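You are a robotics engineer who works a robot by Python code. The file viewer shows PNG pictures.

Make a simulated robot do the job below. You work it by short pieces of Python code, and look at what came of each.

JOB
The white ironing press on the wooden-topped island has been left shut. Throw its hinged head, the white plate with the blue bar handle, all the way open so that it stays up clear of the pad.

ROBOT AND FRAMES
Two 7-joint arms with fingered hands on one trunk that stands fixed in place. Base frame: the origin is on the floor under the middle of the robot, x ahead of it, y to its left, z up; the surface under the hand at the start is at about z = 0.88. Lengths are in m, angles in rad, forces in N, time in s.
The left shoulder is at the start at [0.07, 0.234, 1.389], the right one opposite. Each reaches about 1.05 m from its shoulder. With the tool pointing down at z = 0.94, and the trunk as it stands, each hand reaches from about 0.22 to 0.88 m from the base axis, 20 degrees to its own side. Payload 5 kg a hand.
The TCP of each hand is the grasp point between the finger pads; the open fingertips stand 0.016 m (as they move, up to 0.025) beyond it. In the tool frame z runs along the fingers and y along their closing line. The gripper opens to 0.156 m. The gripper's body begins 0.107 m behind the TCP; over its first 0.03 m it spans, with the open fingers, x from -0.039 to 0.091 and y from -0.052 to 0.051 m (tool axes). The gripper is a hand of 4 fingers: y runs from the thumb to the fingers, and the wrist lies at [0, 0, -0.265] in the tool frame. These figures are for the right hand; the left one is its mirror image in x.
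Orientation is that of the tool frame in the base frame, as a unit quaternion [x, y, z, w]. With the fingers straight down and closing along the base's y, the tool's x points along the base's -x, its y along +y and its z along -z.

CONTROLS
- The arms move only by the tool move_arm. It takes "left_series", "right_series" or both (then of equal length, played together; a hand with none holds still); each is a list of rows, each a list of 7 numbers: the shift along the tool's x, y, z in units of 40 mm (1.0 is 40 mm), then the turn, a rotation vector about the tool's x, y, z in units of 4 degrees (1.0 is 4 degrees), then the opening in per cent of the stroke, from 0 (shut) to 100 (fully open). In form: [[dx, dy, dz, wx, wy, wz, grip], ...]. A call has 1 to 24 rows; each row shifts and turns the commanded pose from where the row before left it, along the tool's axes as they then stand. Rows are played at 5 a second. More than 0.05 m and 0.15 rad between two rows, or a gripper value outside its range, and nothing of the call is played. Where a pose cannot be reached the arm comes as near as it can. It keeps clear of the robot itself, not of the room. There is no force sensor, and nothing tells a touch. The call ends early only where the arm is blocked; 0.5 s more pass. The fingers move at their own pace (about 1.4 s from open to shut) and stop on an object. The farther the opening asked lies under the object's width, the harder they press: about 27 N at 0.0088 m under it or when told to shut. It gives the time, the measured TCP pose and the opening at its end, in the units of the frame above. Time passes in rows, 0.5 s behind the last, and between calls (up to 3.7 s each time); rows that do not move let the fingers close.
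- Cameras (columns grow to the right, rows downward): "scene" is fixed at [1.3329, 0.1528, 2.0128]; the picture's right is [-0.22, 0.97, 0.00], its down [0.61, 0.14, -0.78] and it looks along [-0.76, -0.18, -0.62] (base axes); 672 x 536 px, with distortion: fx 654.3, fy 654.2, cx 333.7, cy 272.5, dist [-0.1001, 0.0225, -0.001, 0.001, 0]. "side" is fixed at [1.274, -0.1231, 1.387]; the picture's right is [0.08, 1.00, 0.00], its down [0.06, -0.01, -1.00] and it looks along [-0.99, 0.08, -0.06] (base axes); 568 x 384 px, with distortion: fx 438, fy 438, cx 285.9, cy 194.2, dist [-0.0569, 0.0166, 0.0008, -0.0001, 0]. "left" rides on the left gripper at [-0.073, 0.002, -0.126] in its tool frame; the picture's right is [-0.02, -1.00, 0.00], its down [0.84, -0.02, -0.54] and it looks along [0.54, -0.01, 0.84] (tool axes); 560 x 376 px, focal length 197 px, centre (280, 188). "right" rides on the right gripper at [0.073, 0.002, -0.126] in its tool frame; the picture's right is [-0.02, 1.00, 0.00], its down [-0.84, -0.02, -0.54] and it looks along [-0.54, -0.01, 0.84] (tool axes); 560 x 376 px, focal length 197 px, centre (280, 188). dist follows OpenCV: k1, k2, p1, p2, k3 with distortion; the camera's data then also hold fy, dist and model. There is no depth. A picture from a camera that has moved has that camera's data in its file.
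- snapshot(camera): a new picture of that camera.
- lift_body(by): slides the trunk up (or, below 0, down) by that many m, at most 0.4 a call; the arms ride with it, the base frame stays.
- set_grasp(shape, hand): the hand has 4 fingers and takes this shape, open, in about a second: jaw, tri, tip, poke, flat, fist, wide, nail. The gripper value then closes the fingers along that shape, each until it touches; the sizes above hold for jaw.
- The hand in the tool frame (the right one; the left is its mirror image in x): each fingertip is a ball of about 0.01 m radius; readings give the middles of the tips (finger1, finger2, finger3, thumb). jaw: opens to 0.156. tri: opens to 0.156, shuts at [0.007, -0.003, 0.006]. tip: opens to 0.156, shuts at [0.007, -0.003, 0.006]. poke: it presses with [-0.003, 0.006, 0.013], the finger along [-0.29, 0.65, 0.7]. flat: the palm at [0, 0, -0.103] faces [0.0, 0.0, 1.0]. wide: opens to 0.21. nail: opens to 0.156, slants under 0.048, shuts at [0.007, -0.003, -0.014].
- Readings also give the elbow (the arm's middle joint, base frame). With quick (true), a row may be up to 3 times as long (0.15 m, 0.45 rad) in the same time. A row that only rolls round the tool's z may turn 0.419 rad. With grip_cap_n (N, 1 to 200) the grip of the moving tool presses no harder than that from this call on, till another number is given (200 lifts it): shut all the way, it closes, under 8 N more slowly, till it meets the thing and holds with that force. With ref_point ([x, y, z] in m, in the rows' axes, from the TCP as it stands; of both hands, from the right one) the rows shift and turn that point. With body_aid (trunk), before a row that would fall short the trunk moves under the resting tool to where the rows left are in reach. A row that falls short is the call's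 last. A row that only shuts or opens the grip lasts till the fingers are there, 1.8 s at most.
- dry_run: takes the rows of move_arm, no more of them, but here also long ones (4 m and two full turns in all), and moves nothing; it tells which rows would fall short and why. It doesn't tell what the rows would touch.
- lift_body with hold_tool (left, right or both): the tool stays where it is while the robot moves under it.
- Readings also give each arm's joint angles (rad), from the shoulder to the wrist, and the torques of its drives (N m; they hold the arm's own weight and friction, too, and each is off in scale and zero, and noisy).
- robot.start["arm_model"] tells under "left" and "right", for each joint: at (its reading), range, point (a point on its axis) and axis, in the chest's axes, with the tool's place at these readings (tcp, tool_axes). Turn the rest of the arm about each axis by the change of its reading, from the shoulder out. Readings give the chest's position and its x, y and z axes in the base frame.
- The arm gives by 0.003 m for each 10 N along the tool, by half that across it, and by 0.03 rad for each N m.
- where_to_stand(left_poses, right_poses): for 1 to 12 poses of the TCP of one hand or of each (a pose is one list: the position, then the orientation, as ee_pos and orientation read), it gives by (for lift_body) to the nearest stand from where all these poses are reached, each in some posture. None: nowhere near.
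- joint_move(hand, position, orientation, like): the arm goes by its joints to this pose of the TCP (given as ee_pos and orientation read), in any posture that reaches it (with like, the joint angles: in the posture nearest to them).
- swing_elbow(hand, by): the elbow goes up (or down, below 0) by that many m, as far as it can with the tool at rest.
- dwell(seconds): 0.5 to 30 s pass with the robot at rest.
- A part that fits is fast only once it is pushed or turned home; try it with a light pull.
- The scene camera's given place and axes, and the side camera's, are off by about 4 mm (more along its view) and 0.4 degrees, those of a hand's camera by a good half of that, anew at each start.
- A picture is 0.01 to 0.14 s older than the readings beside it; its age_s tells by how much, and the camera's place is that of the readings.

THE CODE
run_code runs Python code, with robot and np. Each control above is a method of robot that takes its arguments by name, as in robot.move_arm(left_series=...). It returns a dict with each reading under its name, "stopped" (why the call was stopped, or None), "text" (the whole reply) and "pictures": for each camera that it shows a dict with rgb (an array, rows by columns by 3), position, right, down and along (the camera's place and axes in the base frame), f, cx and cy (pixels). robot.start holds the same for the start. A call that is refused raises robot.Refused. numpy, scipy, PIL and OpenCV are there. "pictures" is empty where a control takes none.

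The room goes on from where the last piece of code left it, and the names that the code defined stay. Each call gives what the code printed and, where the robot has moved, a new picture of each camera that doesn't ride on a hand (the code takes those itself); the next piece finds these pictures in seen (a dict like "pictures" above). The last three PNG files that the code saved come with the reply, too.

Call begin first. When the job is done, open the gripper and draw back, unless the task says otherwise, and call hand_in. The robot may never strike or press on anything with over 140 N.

Request:
begin()

```text
The code runs in /workdir/runs/start0.
clock: 0.0
left_ee_pos: [0.3499, 0.1231, 1.423]
left_orientation: [-0.001, 1.0, 0.0, 0.001]
left_gripper_width: 0.1558
left_shape: jaw
left_fingertips: [[-0.0224, 0.0876, 0.0052], [0.0218, 0.0882, 0.0059], [0.0216, -0.0874, 0.0058], [-0.0216, -0.0877, 0.0063]]
left_joint angles: [-0.115, 2.299, 0.785, 2.084, -0.653, 1.63, -0.679]
left_joint torques: [11.17, 5.03, 8.57, -10.14, 1.17, -0.09, -0.04]
left_elbow: [0.1219, 0.4799, 1.6371]
right_ee_pos: [0.4057, -0.202, 1.4909]
right_orientation: [0.0, 1.0, -0.001, 0.0]
right_gripper_width: 0.1559
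right_shape: jaw
right_fingertips: [[0.0224, 0.0874, 0.006], [-0.0223, 0.0867, 0.0053], [-0.0219, -0.0872, 0.0063], [0.0228, -0.0869, 0.0062]]
right_joint angles: [0.162, 2.508, 0.356, 1.862, -0.518, 1.682, 2.028]
right_joint torques: [12.99, 6.35, 4.87, -11.13, 1.17, 0.0, -0.01]
right_elbow: [0.0536, -0.4358, 1.6791]
trunk travel left (down, up): [-0.775, 0.165]
chest position: [-0.0005, -0.0009, 1.3897]
chest axes: [[1.0, 0.0, -0.0001], [0.0, 1.0, 0.0], [0.0001, 0.0, 1.0]]
at 0 s; pictures: scene, side
```

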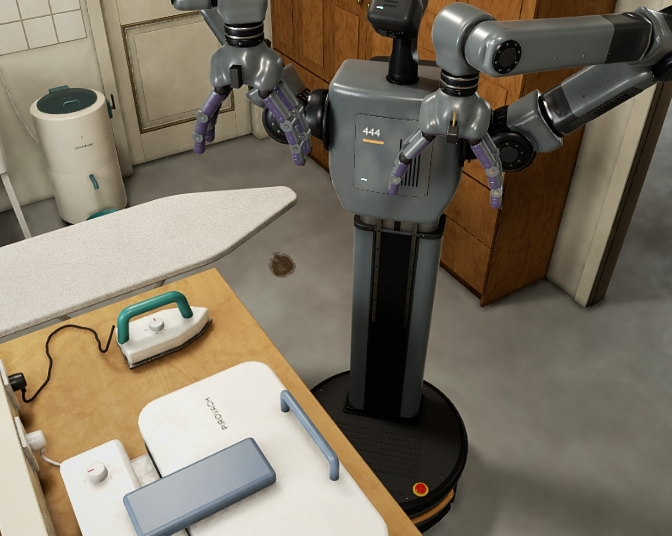

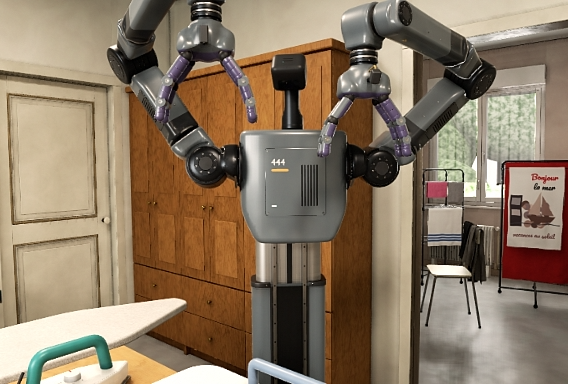

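```python
from PIL import Image
import json
print(robot.start.keys())
for k,v in robot.start['pictures'].items():
    print(k,{a:b for a,b in v.items() if a!='rgb'})
print(robot.start['arm_model'])
for c in ['left','right']:
    r=robot.snapshot(camera=c)
    p=r['pictures'][c]
    print({a:b for a,b in p.items() if a!='rgb'})
    Image.fromarray(p['rgb']).resize((1120,752),Image.LANCZOS).save(c+'.png')
Image.fromarray(robot.start['pictures']['scene']['rgb']).crop((0,260,450,536)).resize((1350,828),Image.LANCZOS).save('sc.png')
```

```text
dict_keys(['stopped', 'text', 'clock', 'left_ee_pos', 'left_orientation', 'left_gripper_width', 'left_shape', 'left_fingertips', 'left_joint angles', 'left_joint torques', 'left_elbow', 'right_ee_pos', 'right_orientation', 'right_gripper_width', 'right_shape', 'right_fingertips', 'right_joint angles', 'right_joint torques', 'right_elbow', 'trunk travel left (down, up)', 'chest position', 'chest axes', 'pictures', 'arm_model'])
scene {'position': array([1.3329, 0.1528, 2.0128]), 'right': array([-0.2248,  0.9744,  0.    ]), 'down': array([ 0.6088,  0.1405, -0.7808]), 'along': array([-0.7608, -0.1755, -0.6248]), 'f': 654.3, 'cx': 333.7, 'cy': 272.5, 'fy': 654.2, 'dist': array([-0.1001,  0.0225, -0.001 ,  0.001 ,  0.    ]), 'model': 'radial', 'age_s': 0.028}
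right {'position': array([ 0.3314, -0.1995,  1.617 ]), 'right': array([2.350e-02, 9.997e-01, 6.000e-04]), 'down': array([ 0.8374, -0.0201,  0.5461]), 'along': array([ 0.546 , -0.0123, -0.8377]), 'f': 197.2, 'cx': 280.0, 'cy': 188.0, 'age_s': 0.036}
left {'position': array([0.4225, 0.1259, 1.548 ]), 'right': array([ 0.0248, -0.9997,  0.0012]), 'down': array([-0.8383, -0.0202,  0.5449]), 'along': array([-0.5447, -0.0145, -0.8385]), 'f': 197.2, 'cx': 280.0, 'cy': 188.0, 'age_s': 0.046}
side {'position': array([ 1.274 , -0.1231,  1.387 ]), 'right': array([0.0845, 0.9964, 0.    ]), 'down': array([ 0.0606, -0.0051, -0.9981]), 'along': array([-0.9946,  0.0843, -0.0609]), 'f': 438.0, 'cx': 285.9, 'cy': 194.2, 'fy': 438.0, 'dist': array([-0.0569,  0.0166,  0.0008, -0.0001,  0.    ]), 'model': 'radial', 'age_s': 0.014}
{'left': {'at': [-0.11554, 2.29895, 0.7847, 2.08375, -0.65275, 1.63084, -0.67858], 'range': [[-1.15192, 2.96706], [-0.40143, 2.56563], [-2.56563, 2.56563], [0.03491, 2.51327], [-2.86234, 2.86234], [-2.00713, 2.00713], [-3.00197, 3.00197]], 'point': [[0.0699, 0.157, 0.0001], [0.0699, 0.2336, 0.0001], [0.078, 0.3123, 0.0698], [0.1219, 0.4805, 0.2469], [0.2213, 0.3893, 0.2812], [0.3489, 0.1236, 0.2987], [0.349, 0.1236, 0.2437]], 'axis': [[0.0, -1.0, 0.0], [0.9933, 0.0, -0.1152], [-0.0767, -0.7464, -0.6611], [0.6411, 0.4709, -0.606], [-0.6278, 0.776, -0.0611], [0.7774, 0.629, 0.0003], [-0.0009, 0.0007, 1.0]], 'slides': [False, False, False, False, False, False, False], 'tcp': [0.3492, 0.1234, 0.0341], 'tool_axes': [[-1.0, -0.0017, -0.0009], [-0.0017, 1.0, -0.0007], [0.0009, -0.0007, -1.0]]}, 'right': {'at': [0.16214, 2.50751, 0.35587, 1.86227, -0.51766, 1.6825, 2.0286], 'range': [[-1.15192, 2.96706], [-0.40143, 2.56563], [-2.56563, 2.56563], [0.03491, 2.51327], [-2.86234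, 2.86234], [-2.00713, 2.00713], [-3.00197, 3.00197]], 'point': [[0.0699, -0.157, 0.0001], [0.0699, -0.2336, 0.0001], [0.0562, -0.296, 0.0839], [0.0534, -0.4325, 0.2911], [0.1783, -0.3891, 0.3346], [0.4045, -0.2021, 0.3667], [0.4045, -0.2021, 0.3117]], 'axis': [[0.0, -1.0, 0.0], [-0.9869, 0.0, -0.1615], [-0.1301, -0.5925, 0.795], [-0.4336, 0.7551, 0.4918], [0.8914, 0.4391, 0.1117], [-0.4419, 0.8971, 0.0], [0.0001, 0.0001, -1.0]], 'slides': [False, False, False, False, False, False, False], 'tcp': [0.4045, -0.2021, 0.1021], 'tool_axes': [[-1.0, 0.0001, -0.0001], [0.0001, 1.0, 0.0001], [0.0001, 0.0001, -1.0]]}}
{'position': array([0.4225, 0.1259, 1.548 ]), 'right': array([ 0.0248, -0.9997,  0.0012]), 'down': array([-0.8383, -0.0202,  0.5449]), 'along': array([-0.5447, -0.0145, -0.8385]), 'f': 197.2, 'cx': 280.0, 'cy': 188.0, 'age_s': 0.046}
{'position': array([ 0.3314, -0.1995,  1.617 ]), 'right': array([2.350e-02, 9.997e-01, 6.000e-04]), 'down': array([ 0.8374, -0.0201,  0.5461]), 'along': array([ 0.546 , -0.0123, -0.8377]), 'f': 197.2, 'cx': 280.0, 'cy': 188.0, 'age_s': 0.036}
at 0 s; pictures: left.png, right.png, sc.png
```

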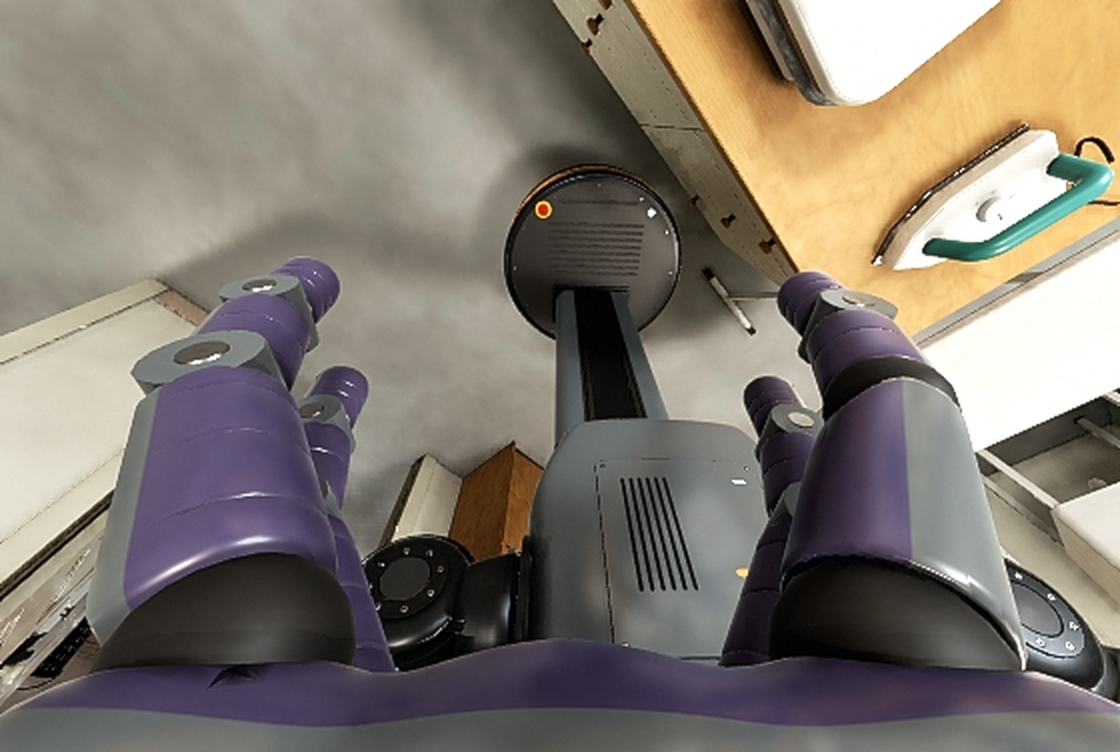

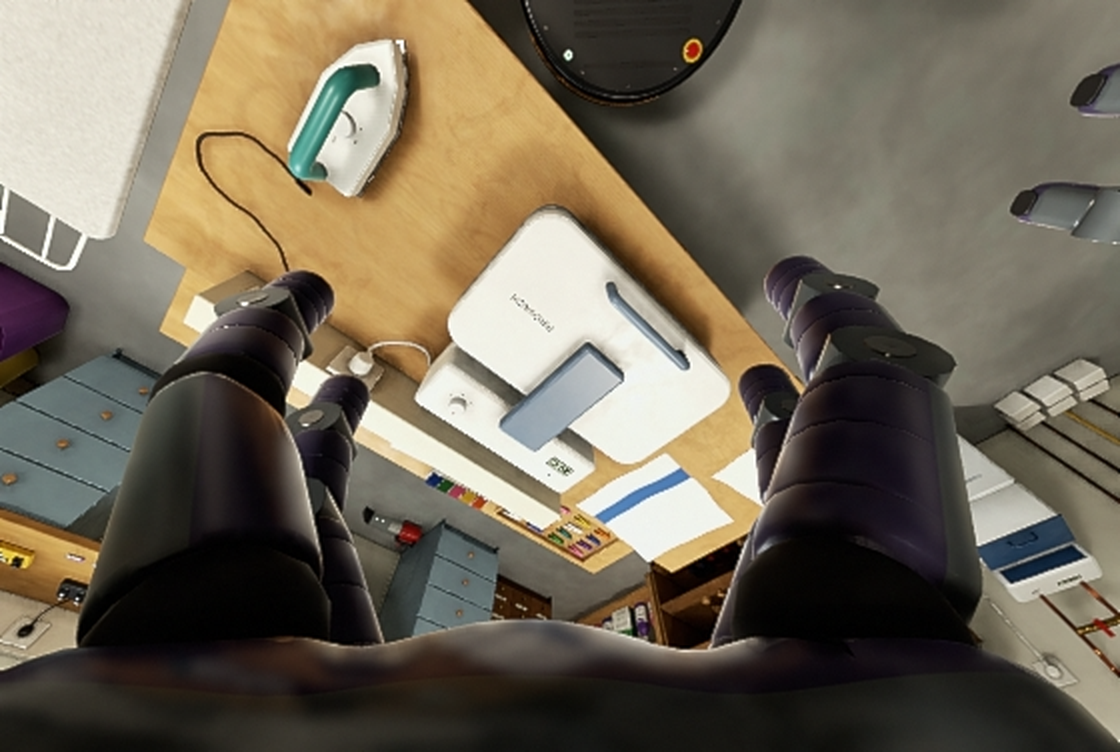

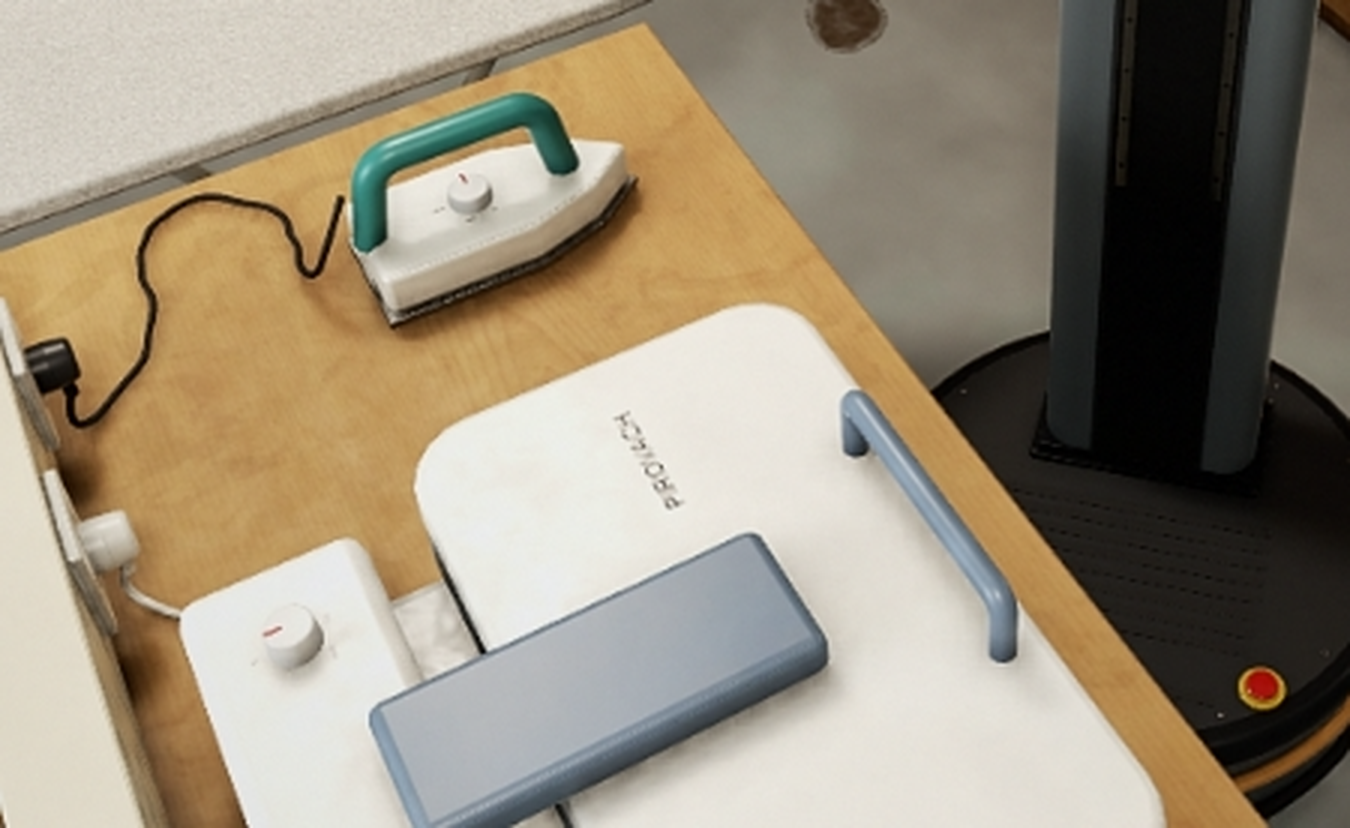

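```python
import cv2
from scipy.spatial.transform import Rotation as Rot
np.set_printoptions(precision=4,suppress=True)
def K(p): return np.array([[p['f'],0,p['cx']],[0,p.get('fy',p['f']),p['cy']],[0,0,1]])
def ray(p,u,v):
    d=np.array(p.get('dist',np.zeros(5)),float)
    x=cv2.undistortPoints(np.array([[[u,v]]],float),K(p),d)[0,0]
    r=x[0]*np.array(p['right'])+x[1]*np.array(p['down'])+np.array(p['along'])
    return np.array(p['position']),r/np.linalg.norm(r)
def proj(p,P):
    P=np.atleast_2d(P)-np.array(p['position'])
    c=np.stack([P@p['right'],P@p['down'],P@p['along']],1)
    d=np.array(p.get('dist',np.zeros(5)),float)
    return cv2.projectPoints(c,np.zeros(3),np.zeros(3),K(p),d)[0][:,0]
def tri(*obs):
    A=np.zeros((3,3));b=np.zeros(3);rs=[]
    for p,u,v in obs:
        o,r=ray(p,u,v);M=np.eye(3)-np.outer(r,r);A+=M;b+=M@o;rs.append((o,M))
    X=np.linalg.solve(A,b)
    return X,[round(float(np.linalg.norm(M@(X-o))),4) for o,M in rs]
def onz(p,u,v,z):
    o,r=ray(p,u,v);return o+r*(z-o[2])/r[2]
S0=robot.start['pictures']['scene'];D0=robot.start['pictures']['side'];R0=robot.start['pictures']['right'];L0=robot.start['pictures']['left']
def crop(p,box,s,name,grid=None):
    im=Image.fromarray(p['rgb']).crop(box).resize(((box[2]-box[0])*s,(box[3]-box[1])*s),Image.BICUBIC)
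    im.save(name)
crop(R0,(190,80,390,260),6,'a.png')
crop(D0,(140,320,360,384),6,'b.png')
sc=lambda x,y:(S0,x/3-0.33,y/3+260-0.33)
rc=lambda x,y:(R0,x/2-.25,y/2-.25)
print(tri(sc(853,402),rc(612,288),(D0,253,364)))
print(tri(sc(1003,600),rc(686,366)))
print(tri(sc(750,535),rc(587,342)))
print(tri(sc(828,650),rc(624,376)))
print(tri(sc(372,715),rc(500,424)))
print(tri(sc(292,632),rc(457,405)))
print(onz(*sc(645,24),.88), onz(*sc(1260,825),.88))
```

```text
(array([ 0.5451, -0.1239,  1.0506]), [0.0028, 0.0032, 0.0059])
(array([0.678 , 0.0013, 1.0606]), [0.0008, 0.0008])
(array([ 0.6459, -0.1631,  1.0306]), [0.0011, 0.0011])
(array([ 0.7147, -0.0947,  1.031 ]), [0.001, 0.001])
(array([ 0.8195, -0.3296,  1.0329]), [0.003, 0.003])
(array([ 0.7767, -0.4061,  1.0261]), [0.0022, 0.0022])
[ 0.0076 -0.4959  0.88  ] [0.682  0.1673 0.88  ]
at 0 s; pictures: a.png, b.png
```

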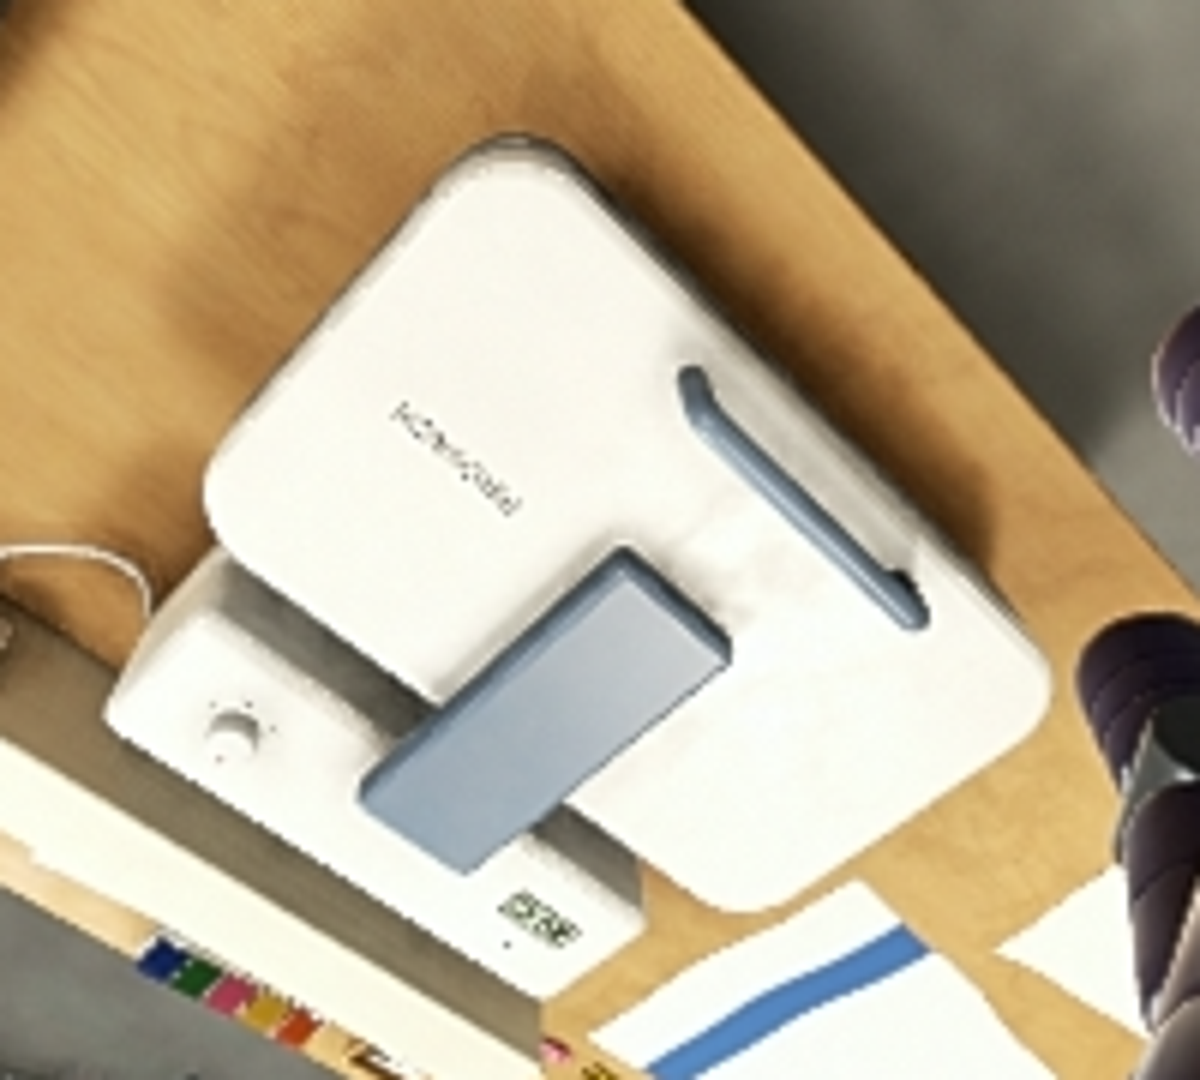

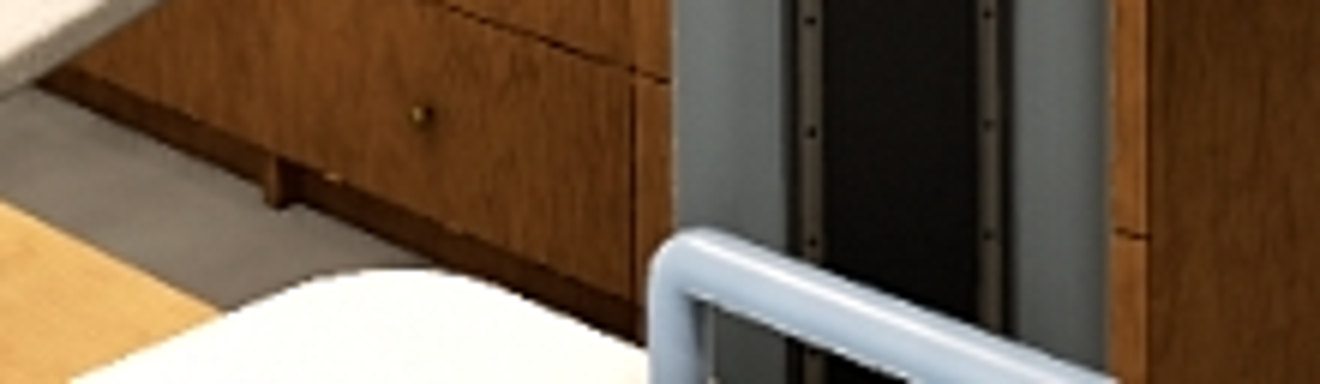

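```python
last=robot.start
def pose(h,r=None):
    r=r or last
    return np.array(r[h+'_ee_pos']),Rot.from_quat(r[h+'_orientation'])
def rows_between(p0,R0_,p1,R1,g,step=0.03,ang=0.1,n=None):
    rv=(R0_.inv()*R1).as_rotvec()
    if n is None: n=max(1,int(np.ceil(max(np.linalg.norm(p1-p0)/step,np.linalg.norm(rv)/ang))))
    rows=[];Rc=R0_
    for i in range(n):
        d=Rc.inv().apply((p1-p0)/n)
        rows.append([*(d/0.04),*(np.degrees(rv/n)/4),g])
        Rc=Rc*Rot.from_rotvec(rv/n)
    return [[float(x) for x in r] for r in rows]
def rows_path(p0,R0_,wps,g,**k):
    rows=[]
    for p,R in wps:
        rows+=rows_between(p0,R0_,p,R,g,**k);p0,R0_=p,R
    return rows
def play(h,rows,**k):
    global last
    for i in range(0,len(rows),24):
        last=robot.move_arm(**{h+'_series':rows[i:i+24]},**k)
        if last['stopped']:
            print('STOPPED',last['stopped']);break
    return last
def show(h):
    for k in ['ee_pos','orientation','gripper_width','joint angles','joint torques','elbow']:
        print(h,k,last[h+'_'+k])
def goto(h,p,R,g,dry=False,**k):
    rows=rows_between(*pose(h),np.array(p,float),R,g,**k)
    if dry: 
        print(robot.dry_run(**{h+'_series':rows[:24]})['text']);return
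    play(h,rows)
    pp,RR=pose(h);print('err',pp-p,np.degrees((RR*R.inv()).as_rotvec()))
def ori(yaw,pitch,flip=False):
    # tool z heads to yaw, pitched down by pitch; tool y horizontal (left of heading); like the start pose at pitch 90
    y,pt=np.radians([yaw,pitch])
    z=np.array([np.cos(y)*np.cos(pt),np.sin(y)*np.cos(pt),-np.sin(pt)])
    yy=np.array([-np.sin(y),np.cos(y),0])*(-1 if flip else 1)
    return Rot.from_matrix(np.stack([np.cross(yy,z),yy,z],1))
def snap(c,name=None,s=2):
    p=robot.snapshot(camera=c)['pictures'][c]
    if name: Image.fromarray(p['rgb']).resize((p['rgb'].shape[1]*s,p['rgb'].shape[0]*s),Image.BICUBIC).save(name)
    return p
print(ori(0,90).as_quat())
goto('right',[0.60,-0.50,1.27],ori(44,70),100,dry=True)
```

```text
[0. 1. 0. 0.]
every row is in reach
right fingertips at the last pose, as now bent (base frame): [[0.525, -0.45, 1.256], [0.555, -0.421, 1.272], [0.676, -0.546, 1.271], [0.646, -0.575, 1.256]]
at 0 s; pictures: scene, side
```

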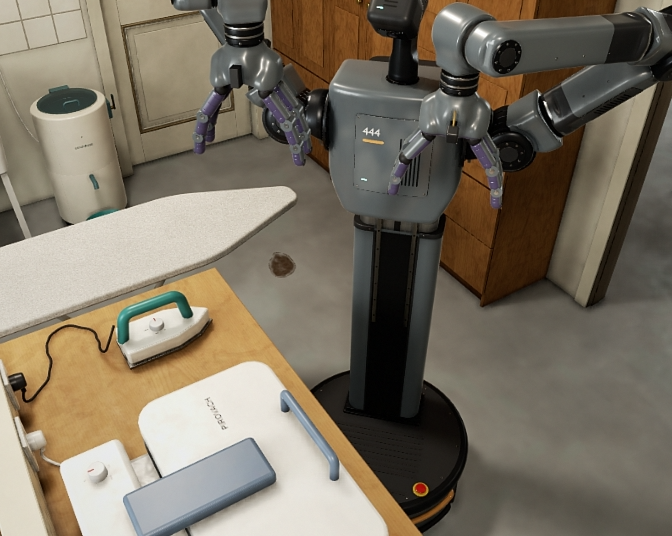

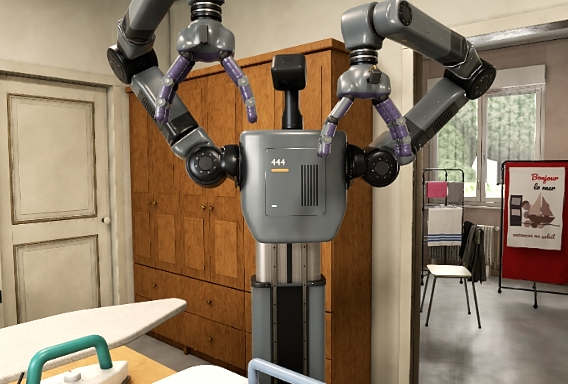

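```python
goto('right',[0.60,-0.50,1.24],ori(44,75),100)
show('right')
R1=snap('right','a.png')
crop(R1,(170,60,390,230),6,'b.png')
```

```text
err [-0.0015 -0.0002 -0.0005] [-0.1022 -0.0427  0.0614]
right ee_pos [0.5985, -0.5002, 1.2395]
right orientation [-0.372, 0.919, 0.048, 0.121]
right gripper_width 0.1559
right joint angles [-0.216, 1.871, 0.162, 1.485, -1.082, 1.353, 0.744]
right joint torques [21.48, 19.74, 10.82, -3.24, 1.35, -0.35, 0.0]
right elbow [0.1252, -0.5669, 1.4896]
at 4 s; pictures: scene, side, a.png, b.png
```

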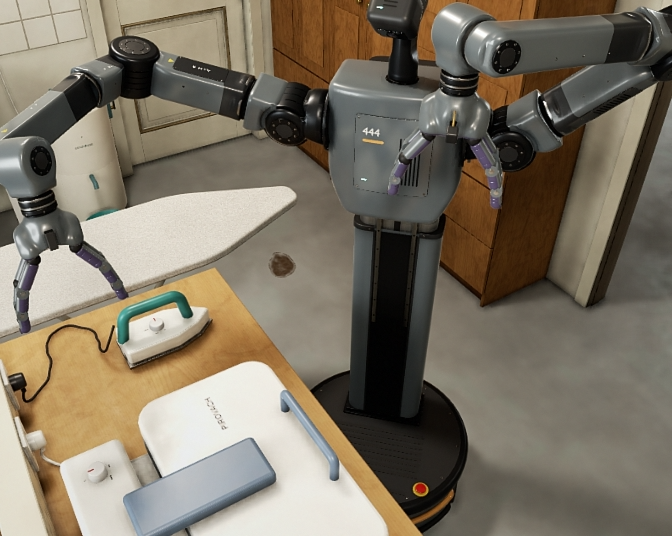

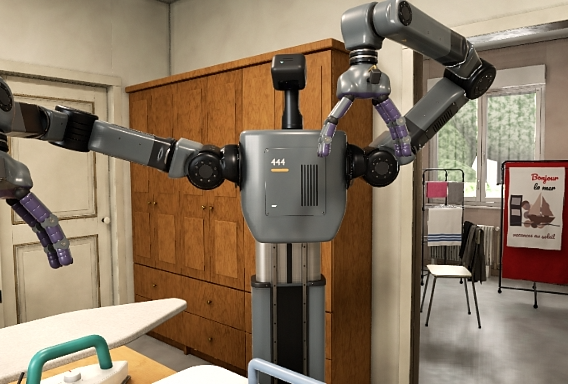

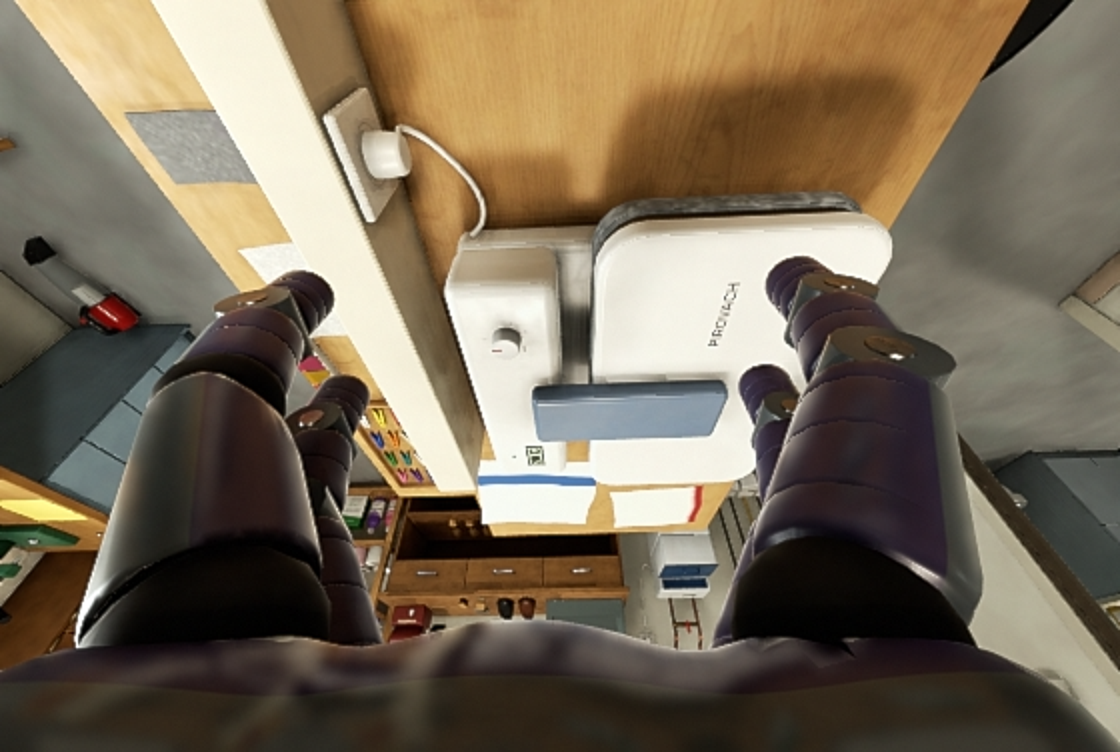

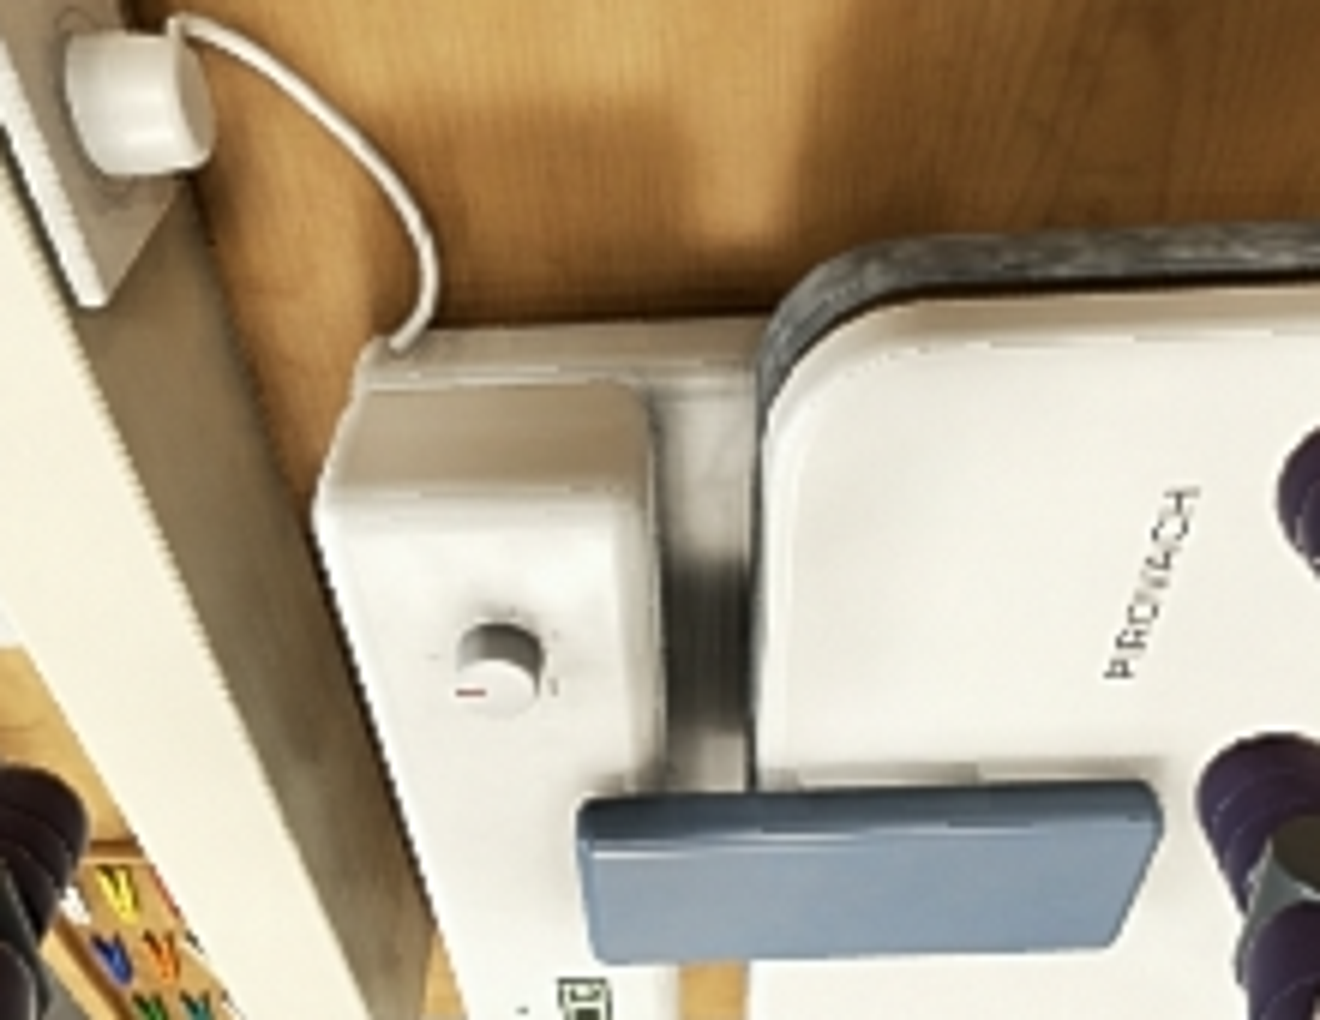

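```python
goto('right',[0.55,-0.48,1.09],ori(44,55),100)
show('right')
R2=snap('right','a.png')
im=Image.fromarray(R2['rgb']).crop((170,110,400,260)).resize((1380,900),Image.BICUBIC);im.save('b.png')
```

```text
err [ 0.0001 -0.0005  0.0007] [ 0.2608 -0.3179  0.1282]
right ee_pos [0.5501, -0.4805, 1.0907]
right orientation [-0.358, 0.883, 0.114, 0.282]
right gripper_width 0.1559
right joint angles [-0.333, 0.951, 0.583, 1.707, -1.634, 1.44, 0.613]
right joint torques [14.24, 19.0, 9.2, 8.55, 1.63, -0.49, 0.04]
right elbow [0.0302, -0.5336, 1.198]
at 6 s; pictures: scene, side, a.png, b.png
```

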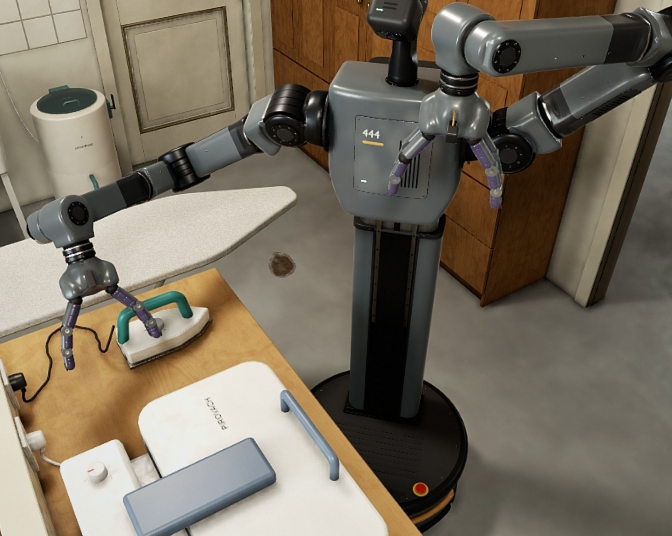

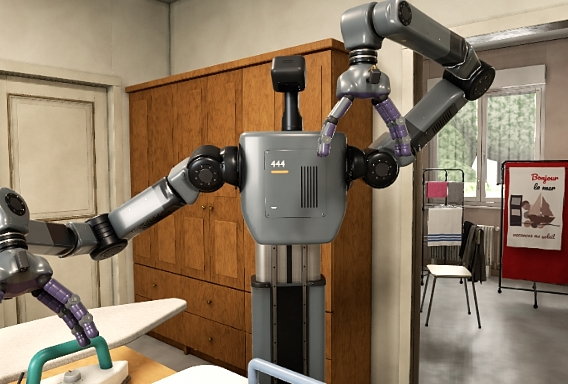

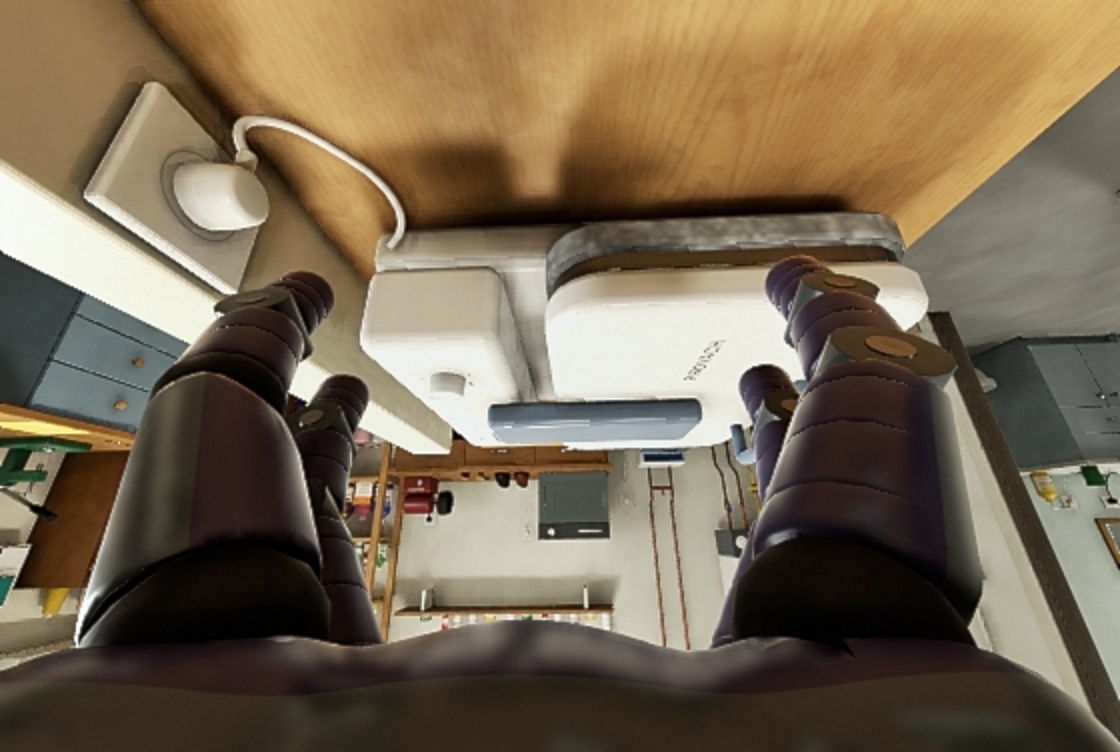

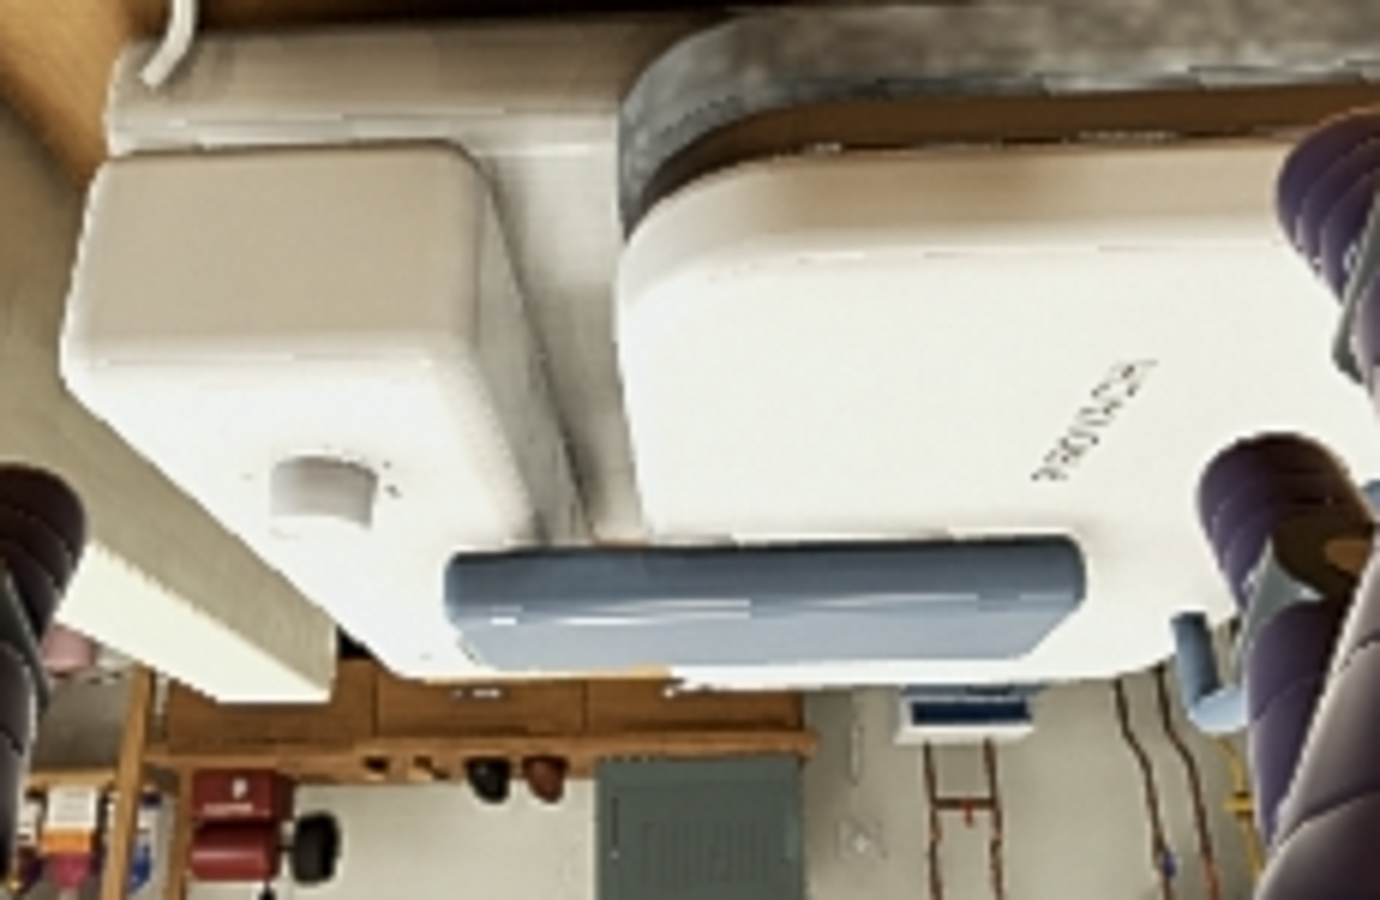

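```python
yaw=np.radians(-45.5)
Bv=np.array([np.cos(yaw),np.sin(yaw),0]);Uv=np.array([-np.sin(yaw),np.cos(yaw),0]);Zv=np.array([0,0,1.])
M=np.stack([Bv,Uv,Zv])
pf=lambda X:M@np.array(X)
wf=lambda X:M.T@np.array(X)
def T(name,*o):
    X,e=tri(*o);print(name,pf(X),e);return X
r1=lambda x,y:(R1,170+x/6-.42,60+y/6-.42)
r2=lambda x,y:(R2,170+x/6-.42,110+y/6-.42)
r0=lambda x,y:(R0,190+x/6-.42,80+y/6-.42)
T('arm rear near top',sc(378,722),r1(588,848),r2(455,615),r0(366,806))
T('arm front near top',sc(748,540),r1(1155,820),r2(1075,598),r0(625,565))
T('arm rear far top',r1(600,962),r2(500,668),r0(465,872))
T('arm front far top',r1(1110,943),r2(1022,657),r0(725,660),sc(818,640))
T('knob top',sc(292,630),r1(500,685),r2(322,528),r0(232,742))
T('logo P',sc(675,503),r1(1120,672),r2(1048,475),r0(512,507))
T('logo H',sc(622,415),r1(1185,495),r2(1138,365),r0(400,410))
T('post foot',sc(855,452),r2(1188,618),r0(692,378))
T('post top',sc(853,402),r2(1203,712),r0(695,405),(D0,140+690/6-.42,320+262/6-.42))
goto('right',[0.40,-0.33,1.15],ori(44,55),100)
R3=snap('right','a.png')
crop(R3,(190,120,390,260),6,'b.png')
show('right')
```

```text
arm rear near top [0.8128 0.3613 1.0353] [0.003, 0.0022, 0.0032, 0.0023]
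arm front near top [0.5775 0.3551 1.0337] [0.0048, 0.0022, 0.0051, 0.0036]
arm rear far top [0.8129 0.4496 1.0342] [0.0031, 0.001, 0.0025]
arm front far top [0.5763 0.4414 1.0371] [0.0012, 0.0047, 0.0008, 0.0054]
knob top [0.8373 0.2711 1.0296] [0.0027, 0.0032, 0.0027, 0.0038]
logo P [0.6018 0.2907 1.0116] [0.0076, 0.003, 0.006, 0.0022]
logo H [0.6016 0.2078 1.0131] [0.0073, 0.0035, 0.0055, 0.0023]
post foot [0.5031 0.3266 1.0353] [0.0167, 0.0481, 0.0369]
post top [0.5003 0.3281 1.0718] [0.0193, 0.0504, 0.0355, 0.0113]
err [0.0008 0.0023 0.0006] [-0.2226  0.1875 -0.2285]
right ee_pos [0.4008, -0.3277, 1.1506]
right orientation [-0.356, 0.886, 0.111, 0.277]
right gripper_width 0.1559
right joint angles [-0.654, 0.632, 0.92, 2.388, -1.677, 1.595, 0.904]
right joint torques [4.4, 11.23, 5.92, 7.32, 1.52, -0.59, -0.02]
right elbow [-0.0782, -0.4625, 1.1587]
at 8 s; pictures: scene, side, a.png, b.png
```

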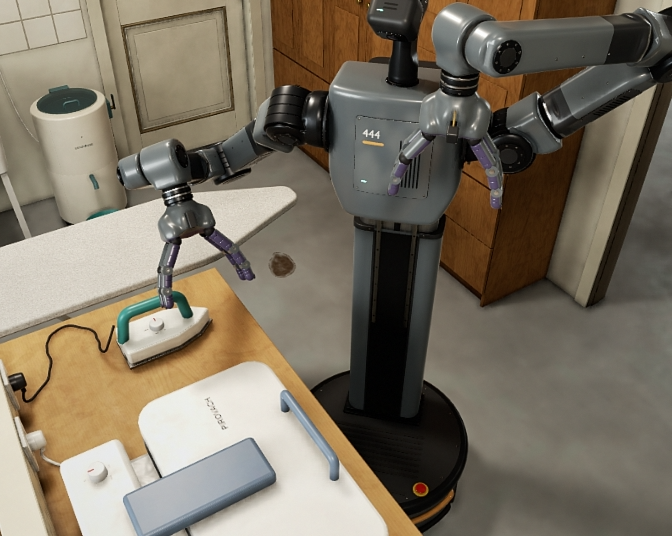

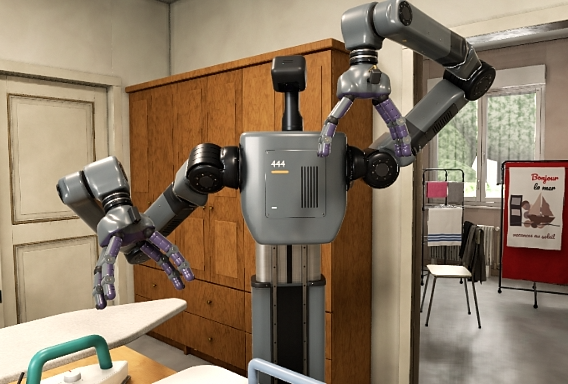

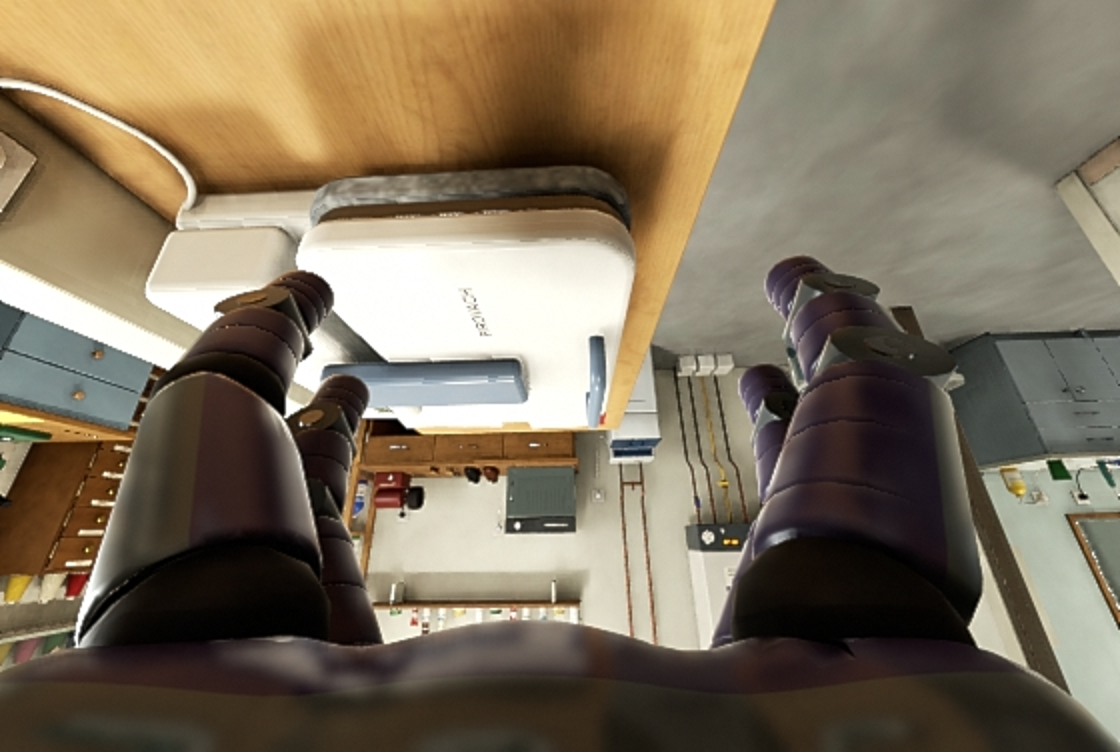

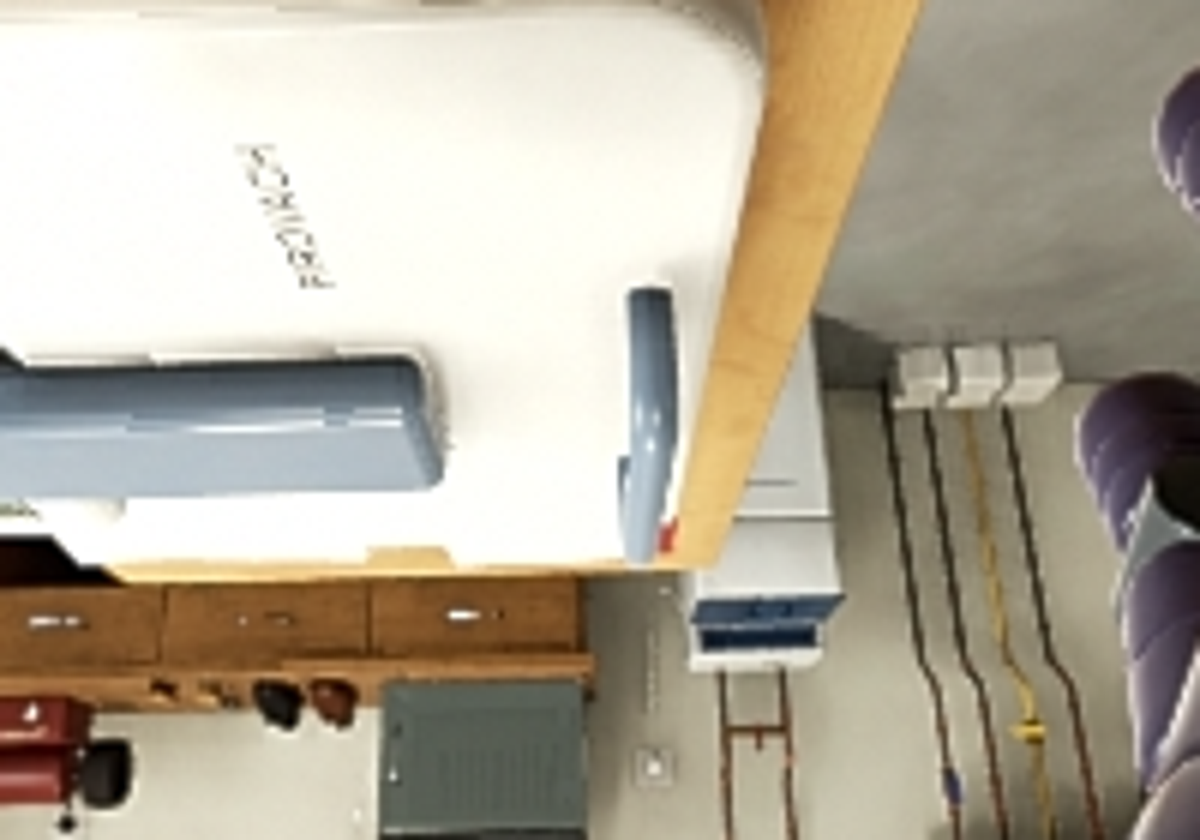

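```python
r3=lambda x,y:(R3,190+x/6-.42,120+y/6-.42)
T('near foot',sc(855,450),r3(650,300),r0(692,380))
T('near top',sc(853,404),r3(655,435),r0(697,410),(D0,140+690/6-.42,320+262/6-.42))
T('far foot',sc(1003,654),r2(1188,620),r0(898,583))
T('far top',sc(1002,600),r2(1203,712),r0(914,613),r3(640,545))
T('arm front near top',sc(748,540),r1(1155,820),r2(1075,598),r0(625,565),r3(425,415))
for q in [r3(765,100),r3(720,320),r3(680,500),sc(835,365),sc(1150,780),sc(1060,655)]:
    print(pf(onz(*q,1.003)))
# bar diameter
print(np.linalg.norm(onz(*r3(628,330),1.02)-onz(*r3(674,330),1.02)))
def arc(th,H=(0.80,1.02),P=(0.472,1.058),u=0.395):
    t=np.radians(th);db=P[0]-H[0];dz=P[1]-H[1]
    return wf([H[0]+db*np.cos(t)+dz*np.sin(t),u,H[1]-db*np.sin(t)+dz*np.cos(t)])
def orb(pitch,roll,yawd=-45.5):
    # z heads along b pitched down; closing line in the vertical plane. roll=+1: tool x = +u ; -1: tool x = -u
    y,pt=np.radians([yawd,pitch])
    z=np.array([np.cos(y)*np.cos(pt),np.sin(y)*np.cos(pt),-np.sin(pt)])
    x=np.array([-np.sin(y),np.cos(y),0])*roll
    return Rot.from_matrix(np.stack([x,np.cross(z,x),z],1))
for h in ['left','right']:
  for roll in [1,-1]:
    for th,pt in [(0,20),(45,45),(70,50),(70,70),(90,50),(90,70),(105,70)]:
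        r=robot.where_to_stand(**{h+'_poses':[[*map(float,arc(th)),*map(float,orb(pt,roll).as_quat())]]})
        print(h,roll,th,pt,r['text'][:150].replace('\n',' '))
```

```text
near foot [0.4799 0.3082 1.013 ] [0.0027, 0.0038, 0.0013]
near top [0.4788 0.3119 1.0603] [0.0025, 0.0057, 0.0061, 0.0078]
far foot [0.4793 0.49   1.01  ] [0.0048, 0.0058, 0.0014]
far top [0.4793 0.4849 1.0547] [0.0074, 0.0084, 0.0037, 0.0019]
arm front near top [0.5761 0.3557 1.034 ] [0.0043, 0.0034, 0.0063, 0.0024, 0.0051]
[0.4559 0.2037 1.003 ]
[0.4537 0.3437 1.003 ]
[0.452  0.5744 1.003 ]
[0.45  0.227 1.003]
[0.4453 0.5977 1.003 ]
[0.4438 0.5013 1.003 ]
0.016995809867833576
left 1 0 20 by: 0.0
left 1 45 45 by: 0.0
left 1 70 50 by: 0.1
left 1 70 70 by: None
left 1 90 50 by: None
left 1 90 70 by: None
left 1 105 70 by: None
left -1 0 20 by: 0.0
left -1 45 45 by: 0.0
left -1 70 50 by: 0.1
left -1 70 70 by: None
left -1 90 50 by: None
left -1 90 70 by: None
left -1 105 70 by: None
right 1 0 20 by: 0.0
right 1 45 45 by: 0.0
right 1 70 50 by: 0.0
right 1 70 70 by: 0.1
right 1 90 50 by: 0.1
right 1 90 70 by: 0.1
right 1 105 70 by: None
right -1 0 20 by: 0.0
right -1 45 45 by: 0.0
right -1 70 50 by: 0.0
right -1 70 70 by: 0.1
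right -1 90 50 by: 0.1
right -1 90 70 by: 0.1
right -1 105 70 by: None
at 8 s; pictures: scene, side
```

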